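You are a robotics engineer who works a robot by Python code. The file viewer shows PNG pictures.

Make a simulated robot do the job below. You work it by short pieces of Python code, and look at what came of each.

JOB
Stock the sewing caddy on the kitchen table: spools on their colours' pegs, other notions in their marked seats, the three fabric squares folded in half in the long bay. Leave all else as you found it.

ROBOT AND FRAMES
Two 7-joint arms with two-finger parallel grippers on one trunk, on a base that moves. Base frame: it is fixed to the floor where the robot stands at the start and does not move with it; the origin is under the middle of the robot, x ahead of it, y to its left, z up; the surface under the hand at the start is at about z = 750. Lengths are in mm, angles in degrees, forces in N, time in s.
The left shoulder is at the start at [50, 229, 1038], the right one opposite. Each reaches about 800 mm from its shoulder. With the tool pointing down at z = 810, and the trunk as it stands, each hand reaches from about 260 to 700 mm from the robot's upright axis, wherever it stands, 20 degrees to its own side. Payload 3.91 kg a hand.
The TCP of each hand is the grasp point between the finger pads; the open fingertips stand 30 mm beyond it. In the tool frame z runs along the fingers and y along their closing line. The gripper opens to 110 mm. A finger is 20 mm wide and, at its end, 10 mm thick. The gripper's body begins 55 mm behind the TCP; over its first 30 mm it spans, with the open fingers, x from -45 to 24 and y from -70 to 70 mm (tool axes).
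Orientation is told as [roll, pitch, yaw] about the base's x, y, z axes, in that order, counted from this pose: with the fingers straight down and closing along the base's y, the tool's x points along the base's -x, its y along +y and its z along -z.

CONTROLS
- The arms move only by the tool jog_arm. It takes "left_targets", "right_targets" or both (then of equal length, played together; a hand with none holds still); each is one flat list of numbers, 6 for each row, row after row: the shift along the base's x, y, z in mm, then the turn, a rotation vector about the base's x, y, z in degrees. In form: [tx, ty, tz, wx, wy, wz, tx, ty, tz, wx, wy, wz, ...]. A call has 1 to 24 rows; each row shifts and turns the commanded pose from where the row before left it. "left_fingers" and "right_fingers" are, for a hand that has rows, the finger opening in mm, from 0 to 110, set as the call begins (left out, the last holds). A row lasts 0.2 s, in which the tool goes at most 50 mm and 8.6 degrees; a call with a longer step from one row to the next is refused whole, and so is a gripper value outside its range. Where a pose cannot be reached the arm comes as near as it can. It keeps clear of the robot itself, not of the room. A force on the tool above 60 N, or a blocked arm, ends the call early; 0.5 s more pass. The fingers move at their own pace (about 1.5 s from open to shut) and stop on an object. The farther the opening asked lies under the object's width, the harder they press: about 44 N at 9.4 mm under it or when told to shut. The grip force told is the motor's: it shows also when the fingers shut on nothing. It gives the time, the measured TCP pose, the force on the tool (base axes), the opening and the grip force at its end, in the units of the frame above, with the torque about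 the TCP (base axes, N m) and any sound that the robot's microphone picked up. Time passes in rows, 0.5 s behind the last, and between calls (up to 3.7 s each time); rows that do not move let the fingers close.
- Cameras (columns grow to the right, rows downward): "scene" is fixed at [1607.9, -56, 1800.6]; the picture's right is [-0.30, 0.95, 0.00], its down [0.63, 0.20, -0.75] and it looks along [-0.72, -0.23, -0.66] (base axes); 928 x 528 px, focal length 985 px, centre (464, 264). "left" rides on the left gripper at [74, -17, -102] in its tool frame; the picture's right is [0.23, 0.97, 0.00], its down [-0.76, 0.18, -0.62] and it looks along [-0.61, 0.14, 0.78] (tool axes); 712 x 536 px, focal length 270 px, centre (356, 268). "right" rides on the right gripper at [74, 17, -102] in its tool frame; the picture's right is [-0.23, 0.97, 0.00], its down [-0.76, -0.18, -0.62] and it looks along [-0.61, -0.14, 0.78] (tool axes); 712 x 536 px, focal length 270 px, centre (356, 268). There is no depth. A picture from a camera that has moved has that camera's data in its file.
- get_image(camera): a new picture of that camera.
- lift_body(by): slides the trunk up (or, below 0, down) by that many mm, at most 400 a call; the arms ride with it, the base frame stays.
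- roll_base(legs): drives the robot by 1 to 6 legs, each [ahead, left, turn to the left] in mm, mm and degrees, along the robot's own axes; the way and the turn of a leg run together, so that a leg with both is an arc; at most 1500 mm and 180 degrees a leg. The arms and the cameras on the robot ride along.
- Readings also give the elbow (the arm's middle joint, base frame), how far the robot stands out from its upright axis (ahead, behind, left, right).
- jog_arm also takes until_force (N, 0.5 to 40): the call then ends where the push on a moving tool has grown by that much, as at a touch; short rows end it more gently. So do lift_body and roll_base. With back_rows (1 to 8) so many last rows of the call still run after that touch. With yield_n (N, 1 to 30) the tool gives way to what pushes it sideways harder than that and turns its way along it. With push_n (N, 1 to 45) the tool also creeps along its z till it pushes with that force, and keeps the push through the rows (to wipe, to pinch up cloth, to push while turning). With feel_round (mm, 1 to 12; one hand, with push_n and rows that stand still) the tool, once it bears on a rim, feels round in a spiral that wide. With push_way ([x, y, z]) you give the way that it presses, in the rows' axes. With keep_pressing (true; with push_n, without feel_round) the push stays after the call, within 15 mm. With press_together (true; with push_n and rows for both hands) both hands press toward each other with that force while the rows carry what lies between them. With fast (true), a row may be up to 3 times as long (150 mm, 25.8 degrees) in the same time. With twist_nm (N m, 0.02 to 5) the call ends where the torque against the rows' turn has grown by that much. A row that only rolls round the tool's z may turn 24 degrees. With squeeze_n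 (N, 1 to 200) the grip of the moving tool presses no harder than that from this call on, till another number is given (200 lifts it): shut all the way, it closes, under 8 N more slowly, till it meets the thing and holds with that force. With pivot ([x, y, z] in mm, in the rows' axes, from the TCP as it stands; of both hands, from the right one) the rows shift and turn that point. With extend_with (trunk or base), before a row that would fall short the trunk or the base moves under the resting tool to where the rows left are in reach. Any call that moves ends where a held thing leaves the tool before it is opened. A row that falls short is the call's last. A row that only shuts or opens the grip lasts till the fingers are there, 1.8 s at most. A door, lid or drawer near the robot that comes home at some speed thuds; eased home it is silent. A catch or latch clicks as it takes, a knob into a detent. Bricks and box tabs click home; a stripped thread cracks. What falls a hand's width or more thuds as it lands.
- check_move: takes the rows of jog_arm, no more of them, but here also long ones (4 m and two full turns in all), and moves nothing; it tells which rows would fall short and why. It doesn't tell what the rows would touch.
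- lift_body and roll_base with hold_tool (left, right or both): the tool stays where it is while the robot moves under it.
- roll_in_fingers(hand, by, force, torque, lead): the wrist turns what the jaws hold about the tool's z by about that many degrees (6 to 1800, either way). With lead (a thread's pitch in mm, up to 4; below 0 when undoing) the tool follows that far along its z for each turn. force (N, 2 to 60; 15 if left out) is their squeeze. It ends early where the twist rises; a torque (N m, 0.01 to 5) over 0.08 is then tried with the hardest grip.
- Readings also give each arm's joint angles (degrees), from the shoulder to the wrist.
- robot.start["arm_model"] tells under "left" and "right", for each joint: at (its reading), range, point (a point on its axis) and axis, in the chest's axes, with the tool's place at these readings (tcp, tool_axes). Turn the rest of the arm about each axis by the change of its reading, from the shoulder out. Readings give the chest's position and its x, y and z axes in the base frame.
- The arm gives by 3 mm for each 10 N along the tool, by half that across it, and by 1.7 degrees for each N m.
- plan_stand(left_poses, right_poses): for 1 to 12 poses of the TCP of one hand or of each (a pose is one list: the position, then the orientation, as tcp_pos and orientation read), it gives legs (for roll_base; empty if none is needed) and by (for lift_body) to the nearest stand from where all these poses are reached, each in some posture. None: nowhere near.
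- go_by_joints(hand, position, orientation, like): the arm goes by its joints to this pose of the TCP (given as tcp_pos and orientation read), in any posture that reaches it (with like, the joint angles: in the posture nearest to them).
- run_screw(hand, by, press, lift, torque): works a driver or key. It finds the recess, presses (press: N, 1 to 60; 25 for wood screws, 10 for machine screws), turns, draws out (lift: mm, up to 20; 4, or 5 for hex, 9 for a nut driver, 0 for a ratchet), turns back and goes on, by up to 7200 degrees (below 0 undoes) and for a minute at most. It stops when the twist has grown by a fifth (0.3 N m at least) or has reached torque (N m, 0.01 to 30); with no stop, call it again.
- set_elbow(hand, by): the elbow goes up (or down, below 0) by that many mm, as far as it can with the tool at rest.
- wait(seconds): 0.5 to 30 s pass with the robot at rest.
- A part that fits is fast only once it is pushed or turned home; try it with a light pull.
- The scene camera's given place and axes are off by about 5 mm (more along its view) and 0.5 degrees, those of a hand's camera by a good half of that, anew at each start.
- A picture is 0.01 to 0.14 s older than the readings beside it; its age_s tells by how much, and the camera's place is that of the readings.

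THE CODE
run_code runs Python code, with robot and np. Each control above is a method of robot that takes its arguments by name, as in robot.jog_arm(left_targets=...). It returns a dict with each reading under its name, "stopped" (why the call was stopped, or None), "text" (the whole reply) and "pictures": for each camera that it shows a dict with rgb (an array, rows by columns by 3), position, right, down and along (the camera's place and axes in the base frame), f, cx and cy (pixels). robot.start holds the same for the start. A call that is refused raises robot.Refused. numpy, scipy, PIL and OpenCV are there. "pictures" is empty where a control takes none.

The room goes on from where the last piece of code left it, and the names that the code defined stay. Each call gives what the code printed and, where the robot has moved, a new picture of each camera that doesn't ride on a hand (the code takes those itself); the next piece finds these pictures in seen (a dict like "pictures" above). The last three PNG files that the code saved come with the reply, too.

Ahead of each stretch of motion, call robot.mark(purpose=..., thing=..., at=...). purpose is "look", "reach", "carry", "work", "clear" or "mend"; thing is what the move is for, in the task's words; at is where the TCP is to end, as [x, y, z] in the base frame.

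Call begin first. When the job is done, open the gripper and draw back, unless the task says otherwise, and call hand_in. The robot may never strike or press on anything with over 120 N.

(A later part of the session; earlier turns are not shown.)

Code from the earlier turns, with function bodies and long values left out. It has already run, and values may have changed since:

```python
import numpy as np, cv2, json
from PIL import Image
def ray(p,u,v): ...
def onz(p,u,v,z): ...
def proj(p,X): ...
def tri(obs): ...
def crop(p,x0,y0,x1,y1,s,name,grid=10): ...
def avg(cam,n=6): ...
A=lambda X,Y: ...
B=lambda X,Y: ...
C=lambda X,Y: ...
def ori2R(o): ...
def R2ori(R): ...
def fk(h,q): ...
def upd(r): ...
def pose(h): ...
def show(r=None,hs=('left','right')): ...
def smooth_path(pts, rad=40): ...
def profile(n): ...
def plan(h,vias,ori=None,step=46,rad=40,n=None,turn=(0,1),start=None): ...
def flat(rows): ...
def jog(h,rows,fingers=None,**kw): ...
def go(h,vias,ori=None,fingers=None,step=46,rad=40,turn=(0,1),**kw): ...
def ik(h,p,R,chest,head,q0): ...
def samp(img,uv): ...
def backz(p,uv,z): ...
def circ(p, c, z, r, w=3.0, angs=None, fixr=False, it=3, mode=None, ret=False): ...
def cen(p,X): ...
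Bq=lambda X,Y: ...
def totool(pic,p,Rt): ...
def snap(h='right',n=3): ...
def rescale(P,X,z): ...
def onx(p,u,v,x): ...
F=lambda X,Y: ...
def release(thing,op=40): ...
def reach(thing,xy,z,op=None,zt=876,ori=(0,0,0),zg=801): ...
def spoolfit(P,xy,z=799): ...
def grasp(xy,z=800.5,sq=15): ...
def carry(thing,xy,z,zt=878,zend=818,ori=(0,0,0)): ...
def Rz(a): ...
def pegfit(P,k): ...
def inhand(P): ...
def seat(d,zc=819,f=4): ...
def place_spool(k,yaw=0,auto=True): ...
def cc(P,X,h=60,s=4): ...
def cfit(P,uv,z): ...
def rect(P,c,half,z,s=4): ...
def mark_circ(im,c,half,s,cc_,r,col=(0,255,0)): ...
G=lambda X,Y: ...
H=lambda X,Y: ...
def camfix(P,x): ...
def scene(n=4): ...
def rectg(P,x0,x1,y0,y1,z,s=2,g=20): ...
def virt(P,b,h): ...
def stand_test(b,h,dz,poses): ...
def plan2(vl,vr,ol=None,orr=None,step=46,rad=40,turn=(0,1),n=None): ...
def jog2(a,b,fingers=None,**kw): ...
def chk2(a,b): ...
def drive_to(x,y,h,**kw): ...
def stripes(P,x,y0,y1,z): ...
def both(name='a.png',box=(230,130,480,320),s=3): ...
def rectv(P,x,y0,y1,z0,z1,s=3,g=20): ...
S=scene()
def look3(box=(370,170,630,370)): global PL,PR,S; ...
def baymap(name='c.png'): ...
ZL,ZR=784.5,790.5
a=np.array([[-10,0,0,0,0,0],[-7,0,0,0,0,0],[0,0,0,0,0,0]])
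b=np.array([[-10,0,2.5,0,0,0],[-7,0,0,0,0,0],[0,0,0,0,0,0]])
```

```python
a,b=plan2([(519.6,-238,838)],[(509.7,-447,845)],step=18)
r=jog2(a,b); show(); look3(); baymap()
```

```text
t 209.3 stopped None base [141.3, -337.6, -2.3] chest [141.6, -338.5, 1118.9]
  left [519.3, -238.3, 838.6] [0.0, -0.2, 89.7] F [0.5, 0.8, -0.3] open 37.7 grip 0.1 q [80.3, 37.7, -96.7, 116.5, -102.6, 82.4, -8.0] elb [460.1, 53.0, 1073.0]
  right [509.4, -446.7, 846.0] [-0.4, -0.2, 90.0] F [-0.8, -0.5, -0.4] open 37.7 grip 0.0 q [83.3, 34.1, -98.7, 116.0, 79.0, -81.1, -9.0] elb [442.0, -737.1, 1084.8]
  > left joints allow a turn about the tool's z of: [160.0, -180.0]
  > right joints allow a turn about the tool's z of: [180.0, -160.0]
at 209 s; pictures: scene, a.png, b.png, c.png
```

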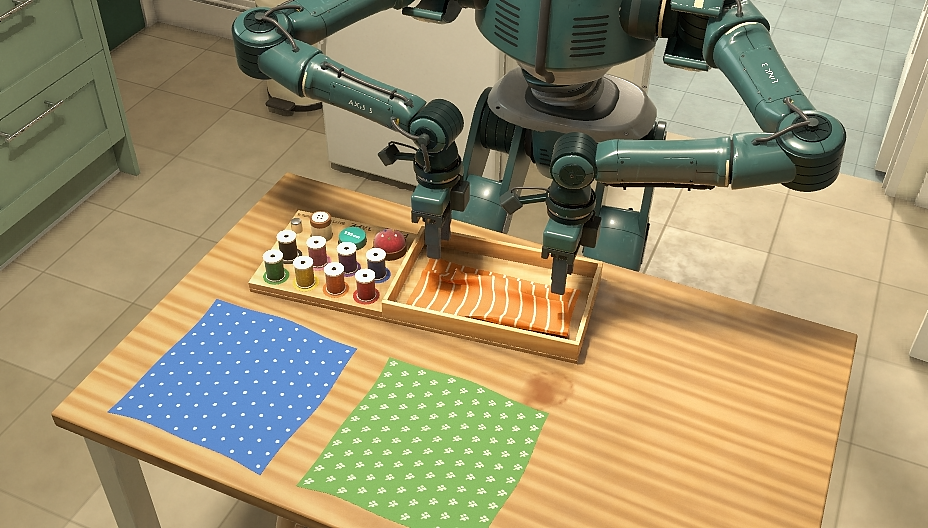

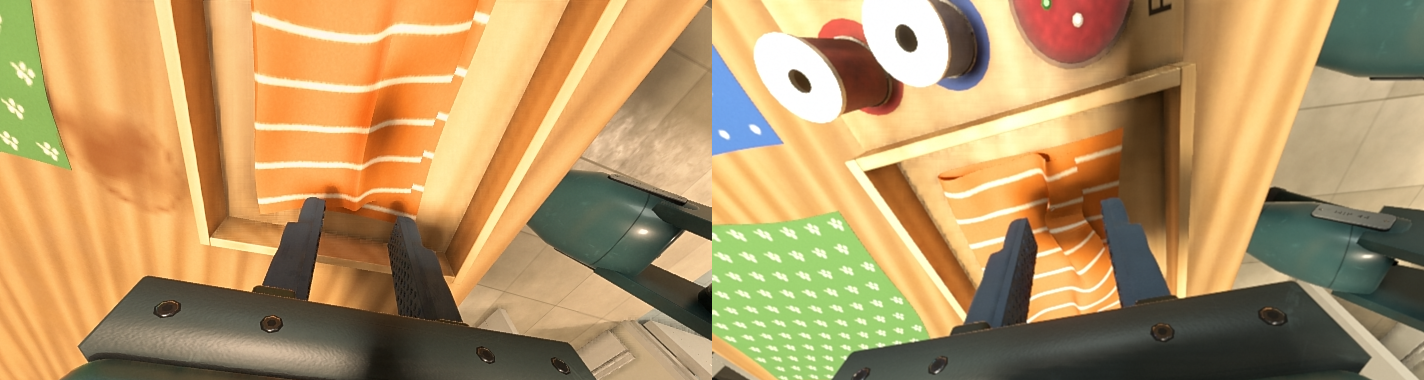

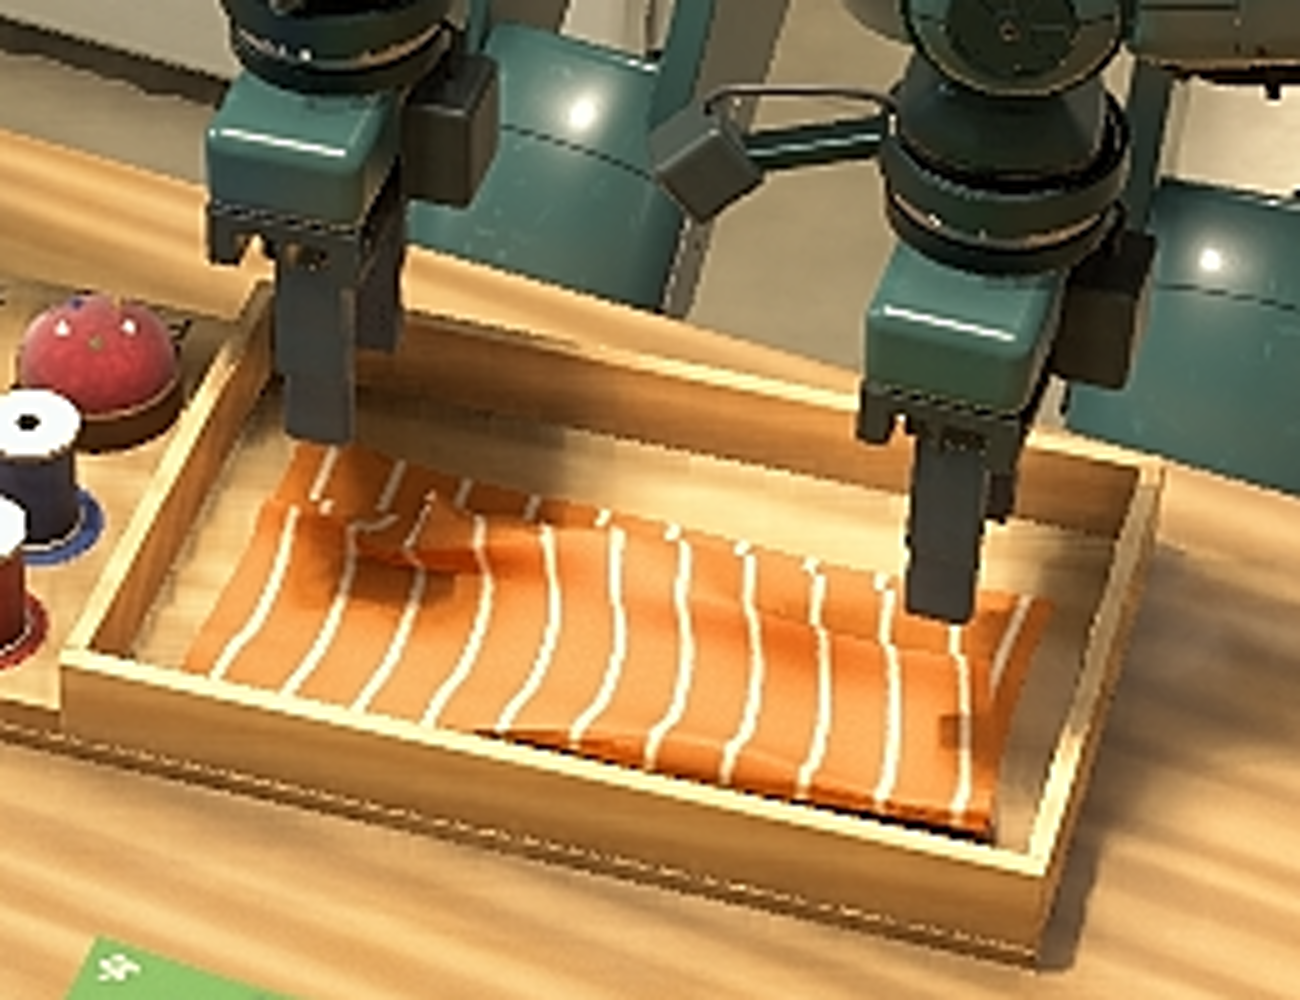

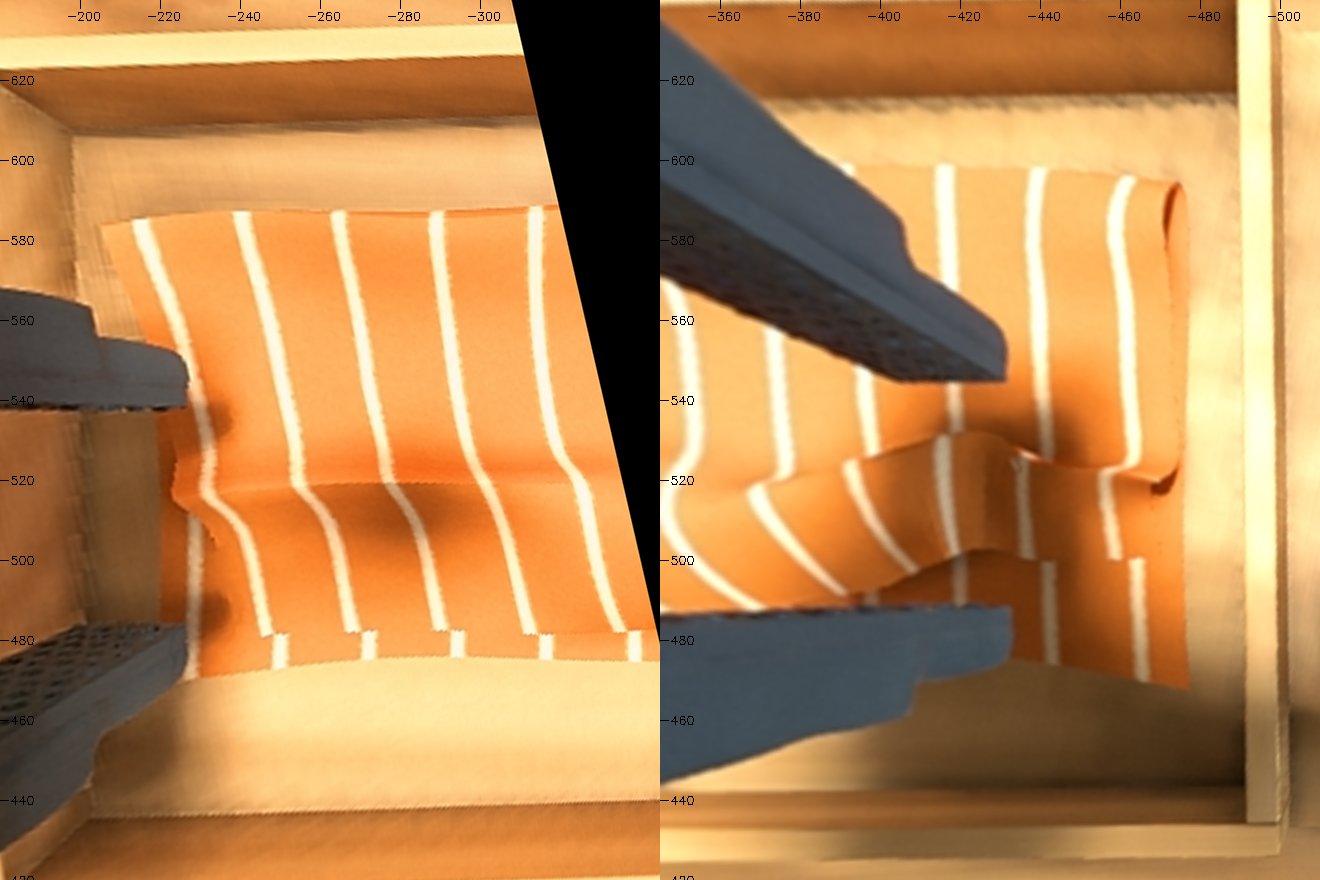

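```python
robot.mark(purpose='mend',thing='orange fabric square: smooth out the pleat at its right corner',at=[511,-450,796])
r=go('right',[(526,-450,825),(526,-450,802)],[0,0,90],fingers=24,step=16,rad=8)
r=jog('right',np.zeros((4,6)),push_n=3); show(hs=['right'])
look3(); baymap()
```

```text
t 211.8 stopped None base [141.3, -337.6, -2.3] chest [141.5, -338.5, 1120.1]
  right [526.1, -450.2, 796.0] [0.0, 0.0, 90.0] F [-0.8, -0.5, -0.1] open 23.5 grip 0.1 q [78.8, 32.3, -102.3, 108.8, 74.8, -76.1, -12.8] elb [442.9, -729.0, 1063.3]
  > right joints allow a turn about the tool's z of: [190.0, -160.0]
at 212 s; pictures: scene, a.png, b.png, c.png
```

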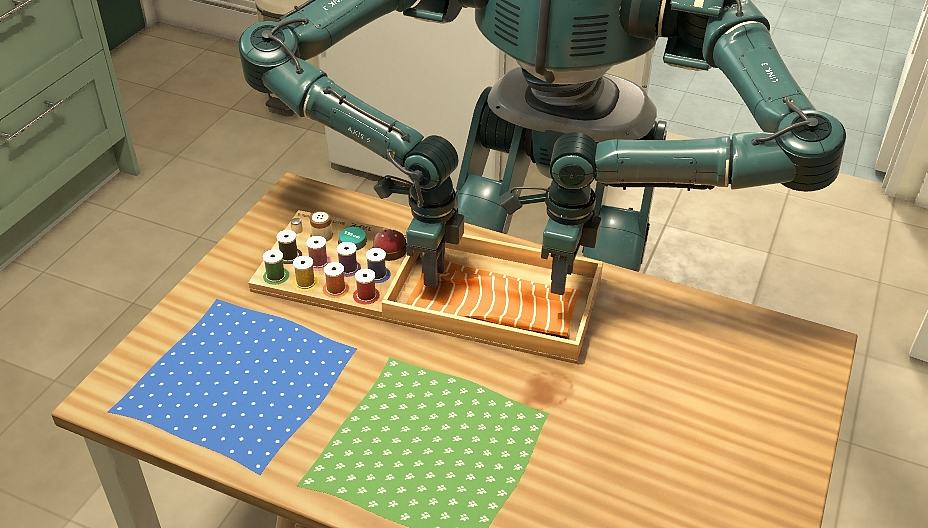

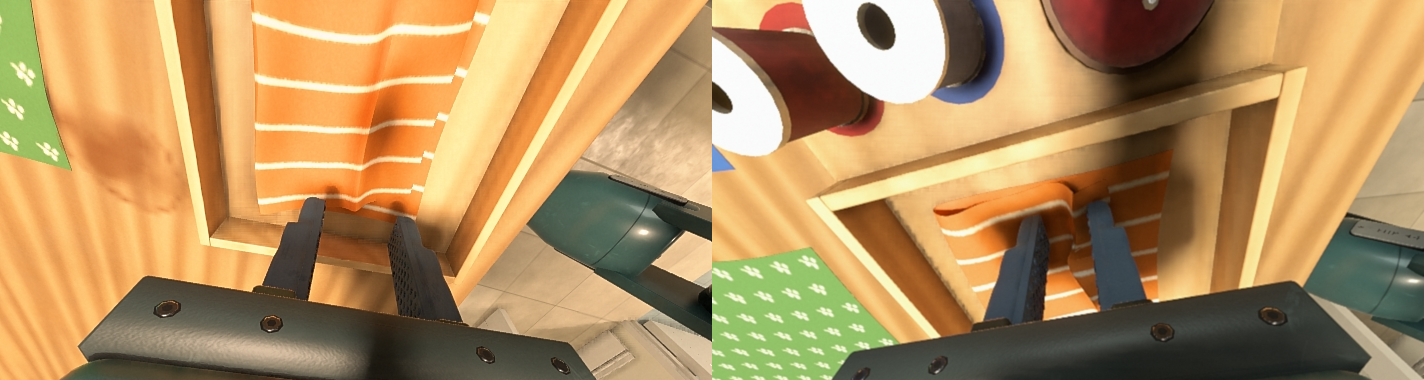

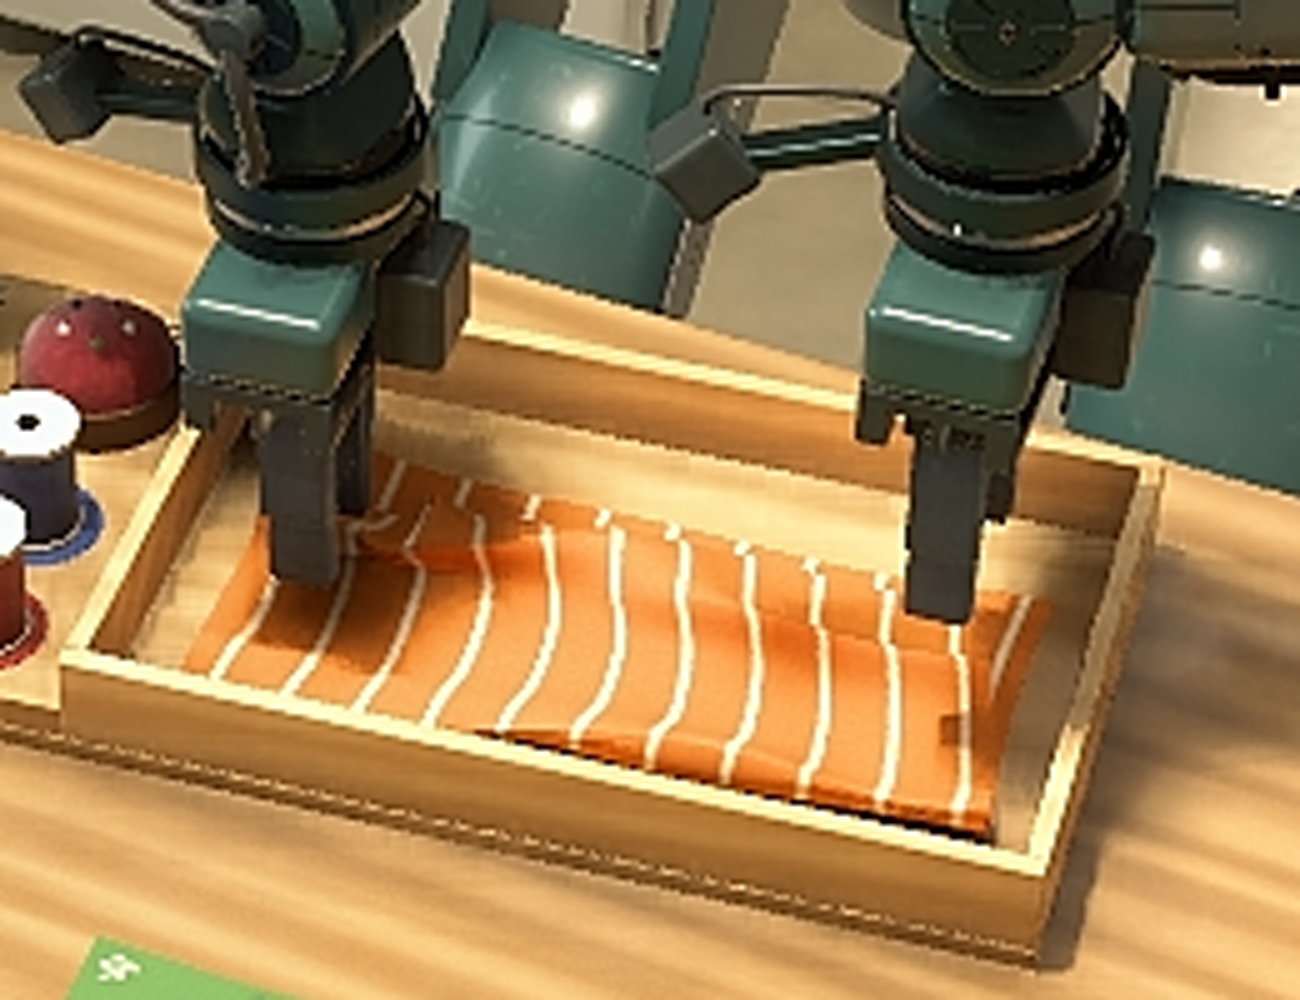

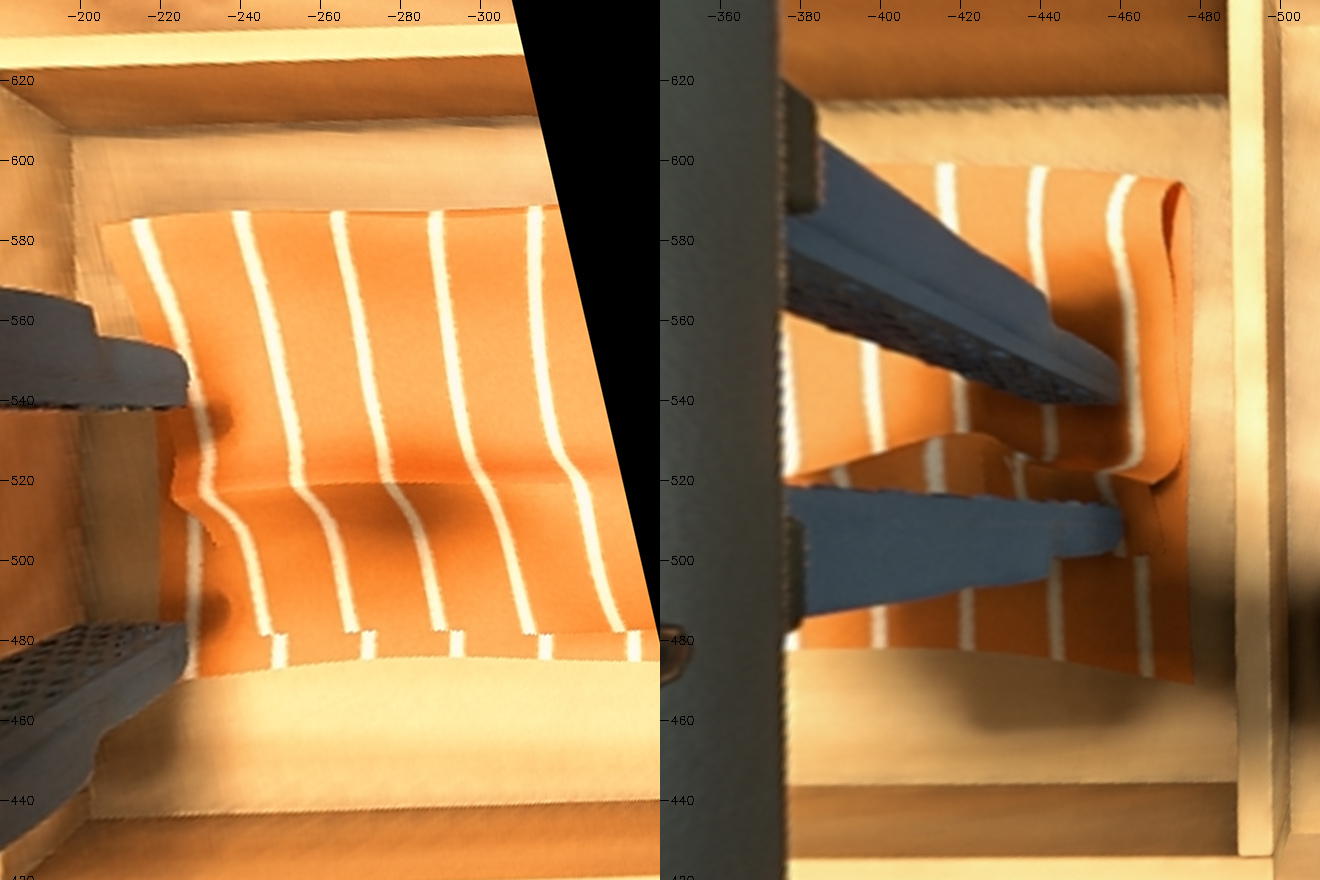

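```python
r=jog('right',np.zeros((4,6)),push_n=3); show(hs=['right'])
if r['right_ft_force'][2]>1.2:
    r=jog('right',[[-9,0,0,0,0,0],[-6,0,0,0,0,0],[0,0,0,0,0,0]],fingers=54,push_n=3); show(hs=['right'])
look3(); baymap()
```

```text
t 212.9 stopped None base [141.3, -337.6, -2.3] chest [141.5, -338.5, 1120.1]
  right [526.8, -450.6, 791.3] [0.0, 0.0, 90.0] F [-0.3, -0.6, -0.4] open 23.5 grip 0.0 q [78.3, 32.2, -102.5, 108.4, 74.3, -75.7, -13.0] elb [442.8, -728.0, 1060.9]
  > right joints allow a turn about the tool's z of: [190.0, -160.0]
at 213 s; pictures: scene, a.png, b.png, c.png
```

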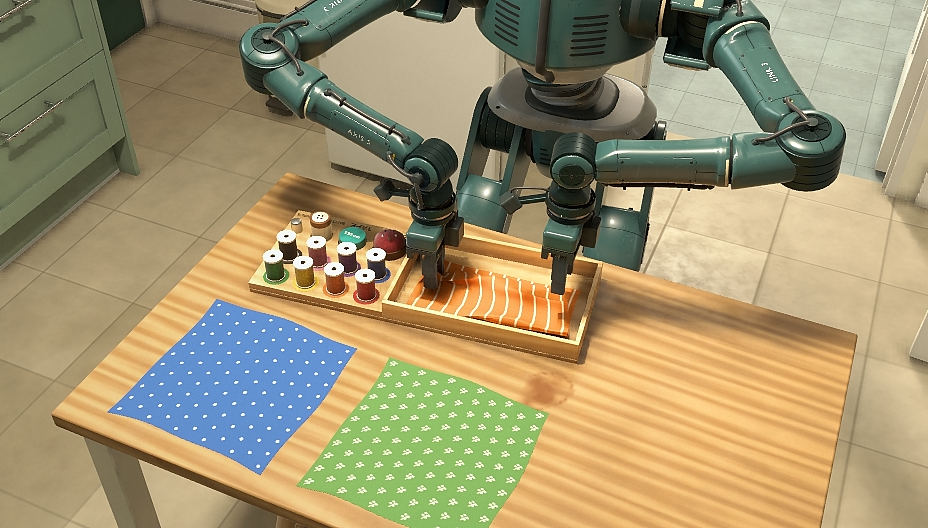

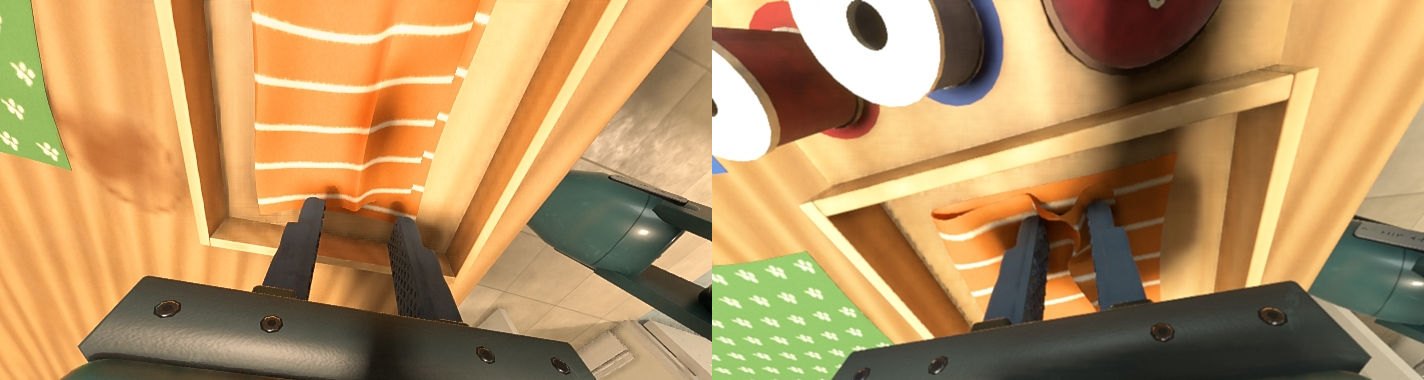

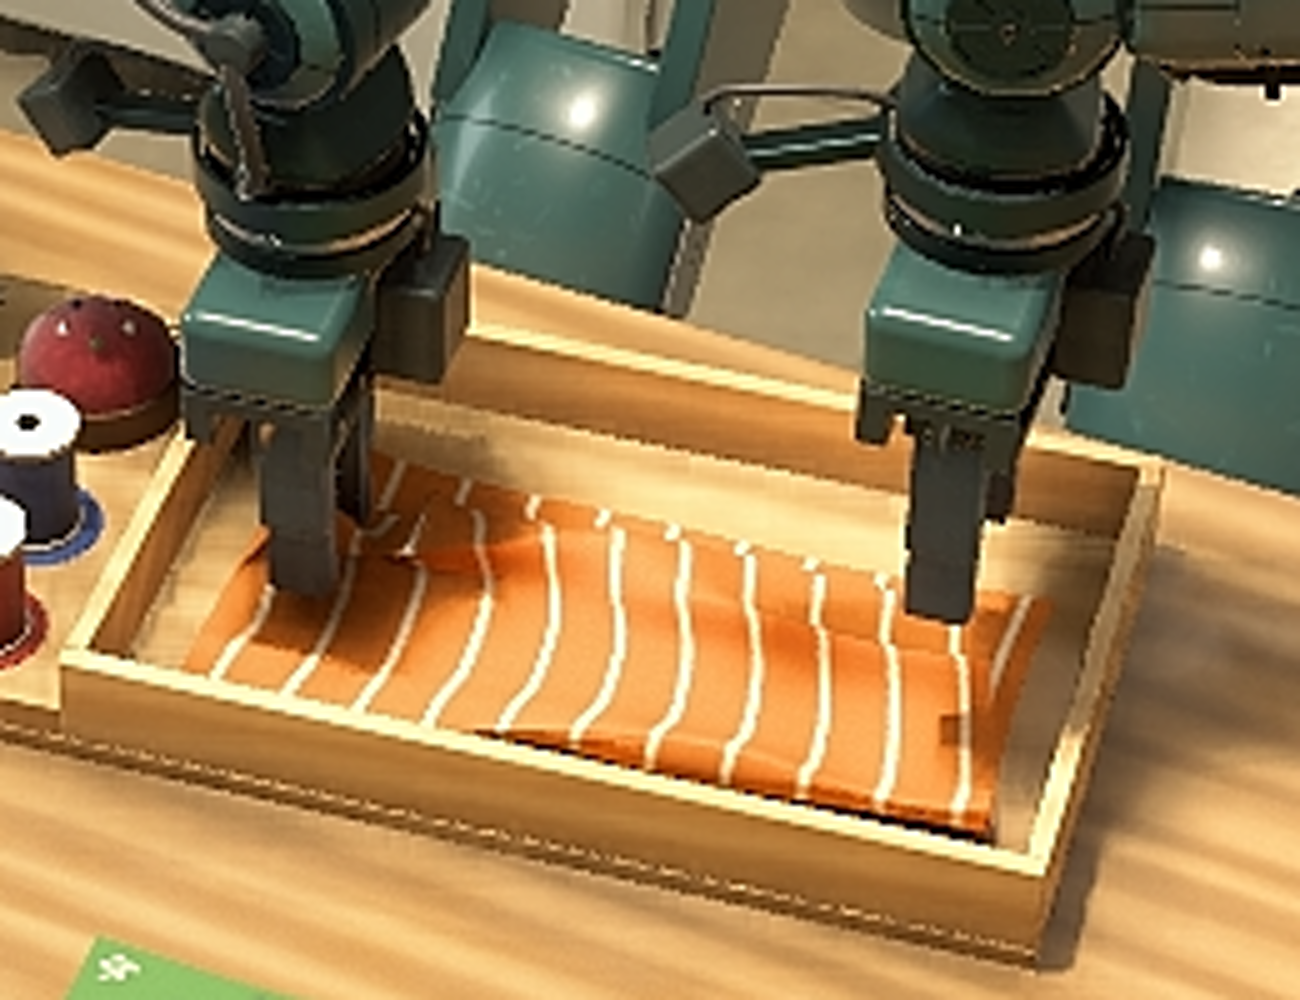

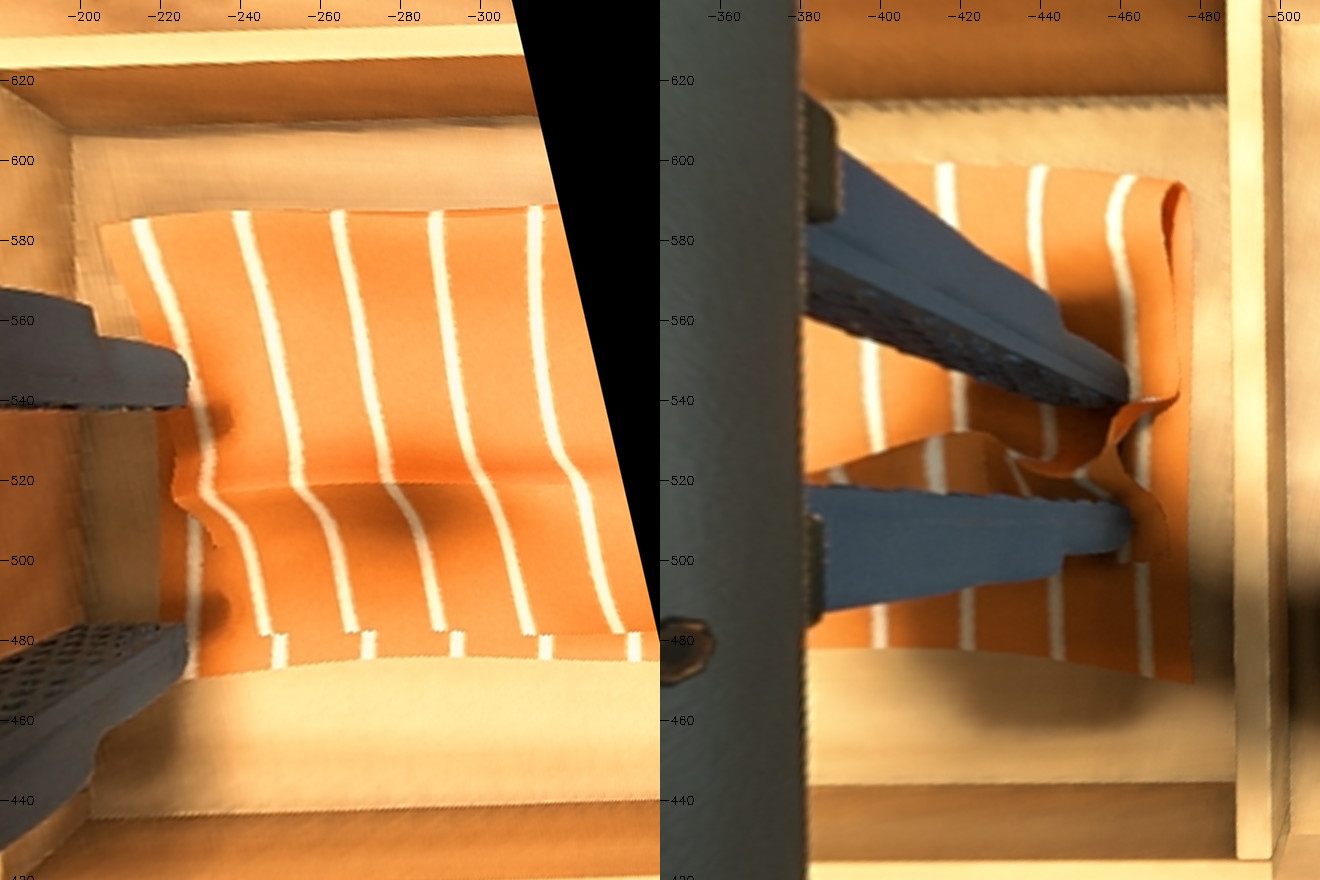

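```python
r=jog('right',np.zeros((4,6)),push_n=3.5); show(hs=['right'])
if r['right_ft_force'][2]>1.0:
    r=jog('right',[[-9,0,0,0,0,0],[-6,0,0,0,0,0],[0,0,0,0,0,0]],fingers=54); show(hs=['right'])
look3(); baymap()
```

```text
t 213.8 stopped None base [141.3, -337.6, -2.3] chest [141.3, -338.5, 1120.1]
  right [526.5, -450.2, 789.7] [0.1, 0.0, 90.0] F [-1.1, -1.1, 4.2] open 23.8 grip 0.5 q [78.1, 32.1, -102.6, 108.1, 74.2, -75.6, -13.1] elb [443.1, -728.0, 1060.2]
  > right joints allow a turn about the tool's z of: [190.0, -160.0]
t 214.5 stopped None base [141.3, -337.6, -2.3] chest [141.4, -338.5, 1120.1]
  right [511.7, -449.8, 789.8] [0.0, 0.0, 90.0] F [0.9, -0.2, 2.4] open 53.5 grip 0.1 q [77.8, 32.9, -102.9, 111.3, 72.9, -76.0, -10.5] elb [440.9, -731.1, 1058.1]
  > right joints allow a turn about the tool's z of: [190.0, -160.0]
at 215 s; pictures: scene, a.png, b.png, c.png
```

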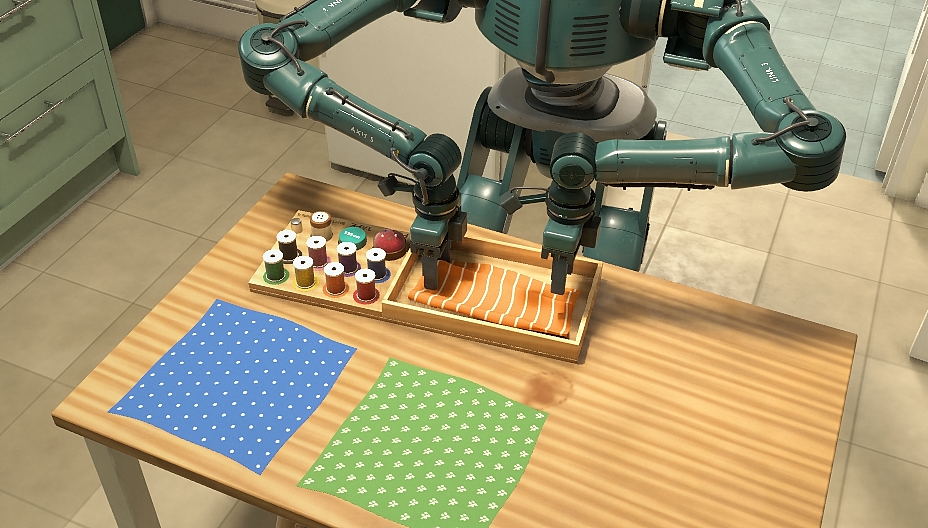

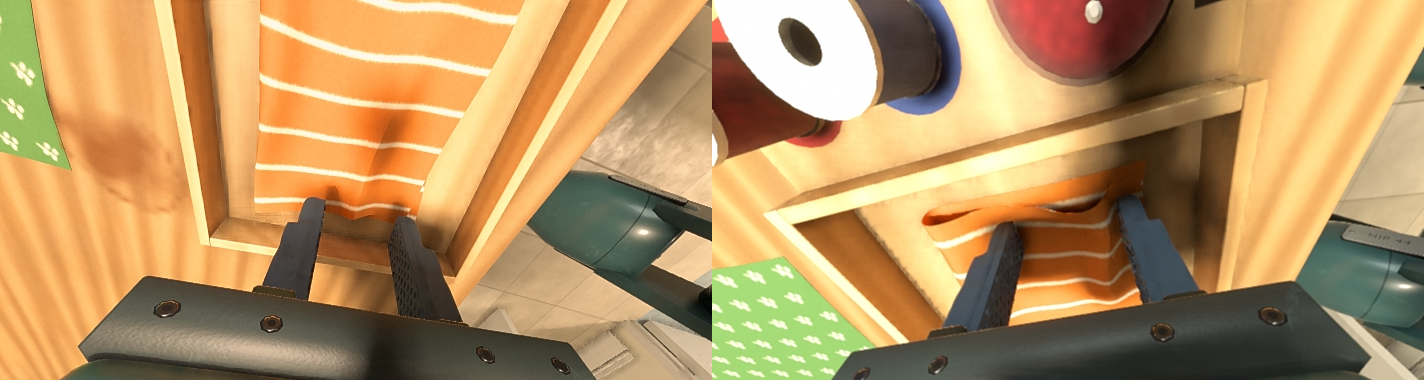

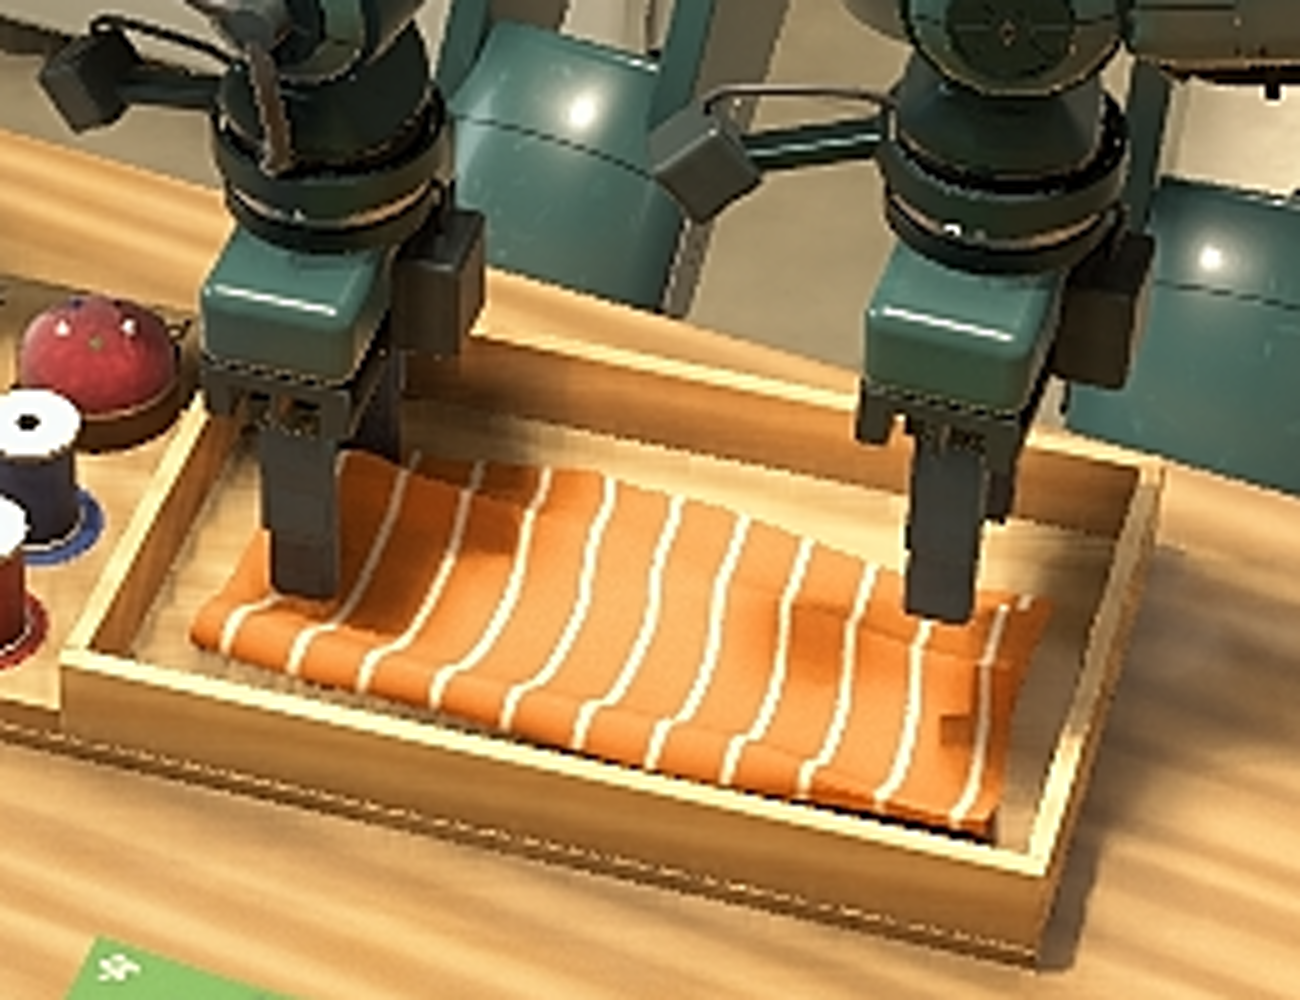

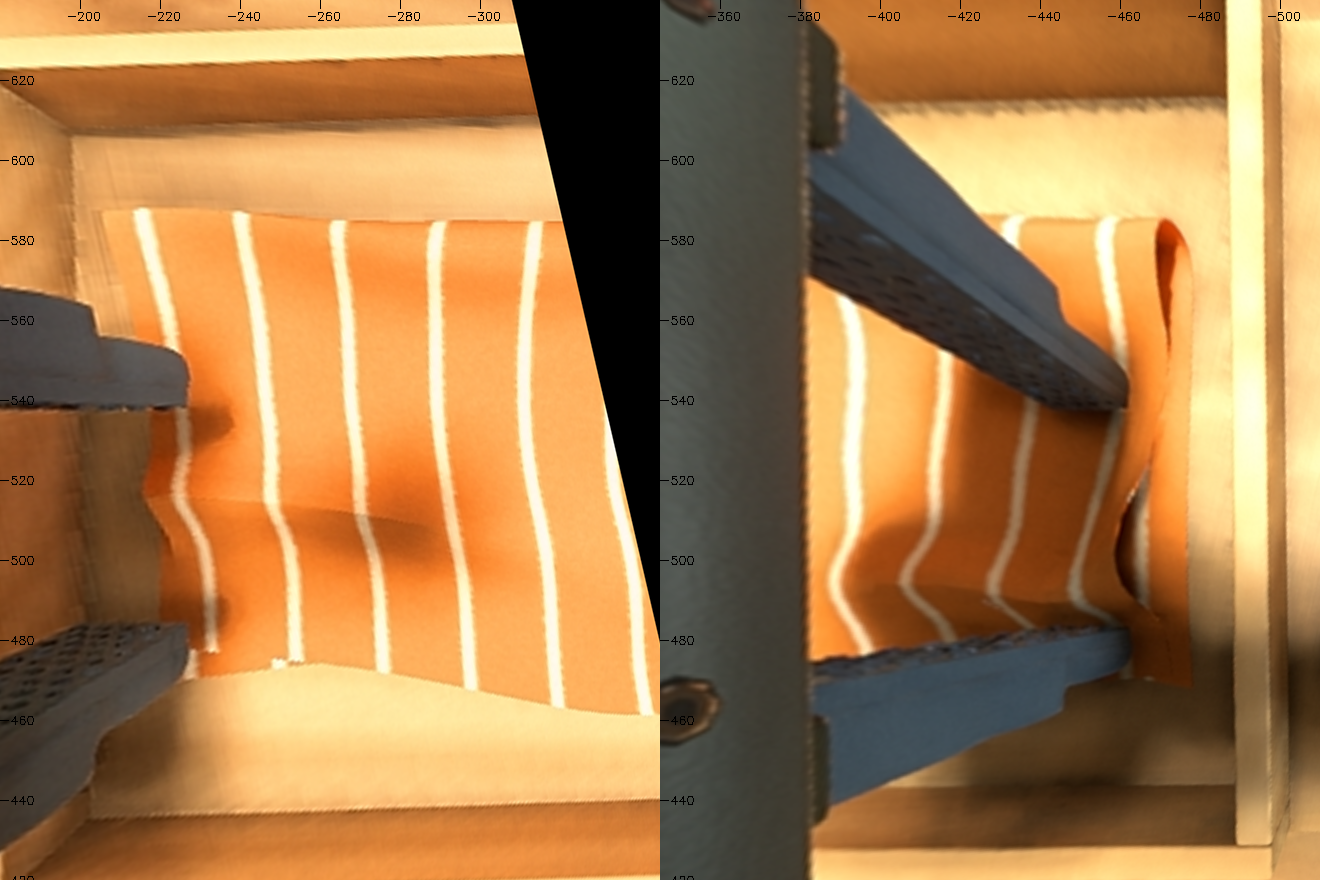

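```python
robot.mark(purpose='reach',thing='green fabric square, near corners',at=[723,-438,784])
pl,_=pose('left'); pr,_=pose('right')
a,b=plan2([(560,-237,858),(750,-232,852),(750,-232,812)],[(pr[0],pr[1],862),(723,-438,858),(723,-438,818)],[0,0,82],[0,0,82],step=36,rad=28,turn=(0.3,0.9)); print(len(a),chk2(a,b))
r=jog2(a,b); show()
PL=snap('left'); PR=snap('right'); S=scene()
Image.fromarray(np.hstack([rectg(PL,680,820,-310,-180,750,4),rectg(PR,650,790,-500,-370,757,4)])).save('a.png')
Image.fromarray(rectg(S,400,640,-510,-180,768,4)).save('b.png')
```

```text
11 every row is in reach
t 217.3 stopped None base [141.3, -337.6, -2.3] chest [141.4, -338.6, 1120.5]
  left [750.1, -231.6, 811.9] [0.0, -0.2, 82.1] F [0.1, 0.3, 0.0] open 37.7 grip 0.1 q [79.4, 13.2, -93.7, 47.1, -93.6, 78.6, -61.0] elb [503.0, -72.0, 1063.0]
  right [722.6, -438.9, 816.8] [0.1, 0.2, 82.1] F [-0.4, -0.6, -0.3] open 53.8 grip 0.0 q [79.6, 9.6, -93.6, 51.1, 85.2, -79.6, -42.0] elb [485.0, -613.1, 1063.0]
  > left joints allow a turn about the tool's z of: [110.0, -230.0]
  > right joints allow a turn about the tool's z of: [210.0, -130.0]
at 217 s; pictures: scene, a.png, b.png
```

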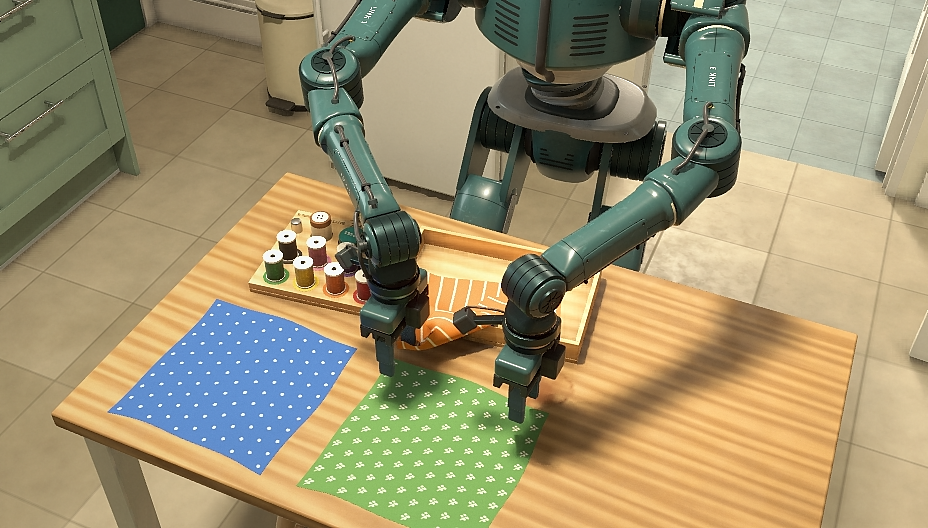

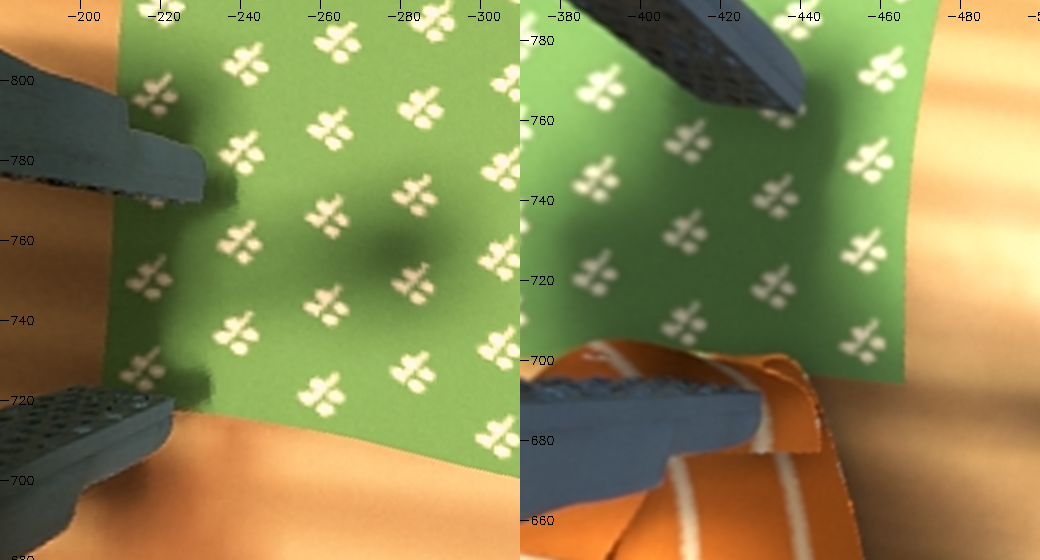

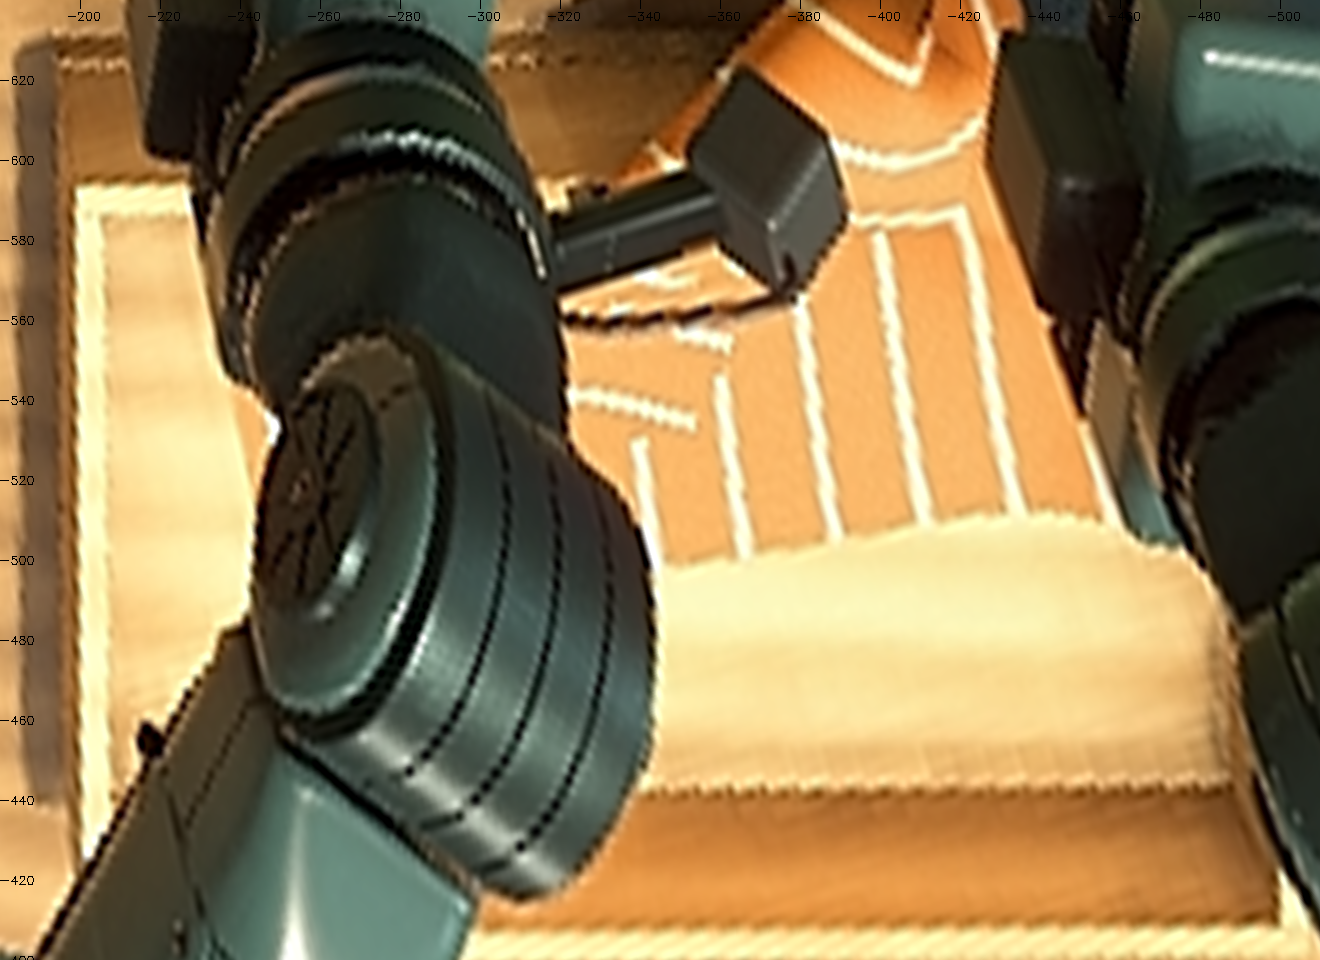

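```python
Image.fromarray(cv2.resize(PR['rgb'][:400,150:712],None,fx=2.6,fy=2.6,interpolation=cv2.INTER_CUBIC)).save('a.png')
crop(S,340,220,620,420,5,'b.png',0)
Image.fromarray(cv2.resize(PL['rgb'][:400],None,fx=2,fy=2,interpolation=cv2.INTER_CUBIC)).save('c.png')
```

```text
at 217 s; pictures: a.png, b.png, c.png
```

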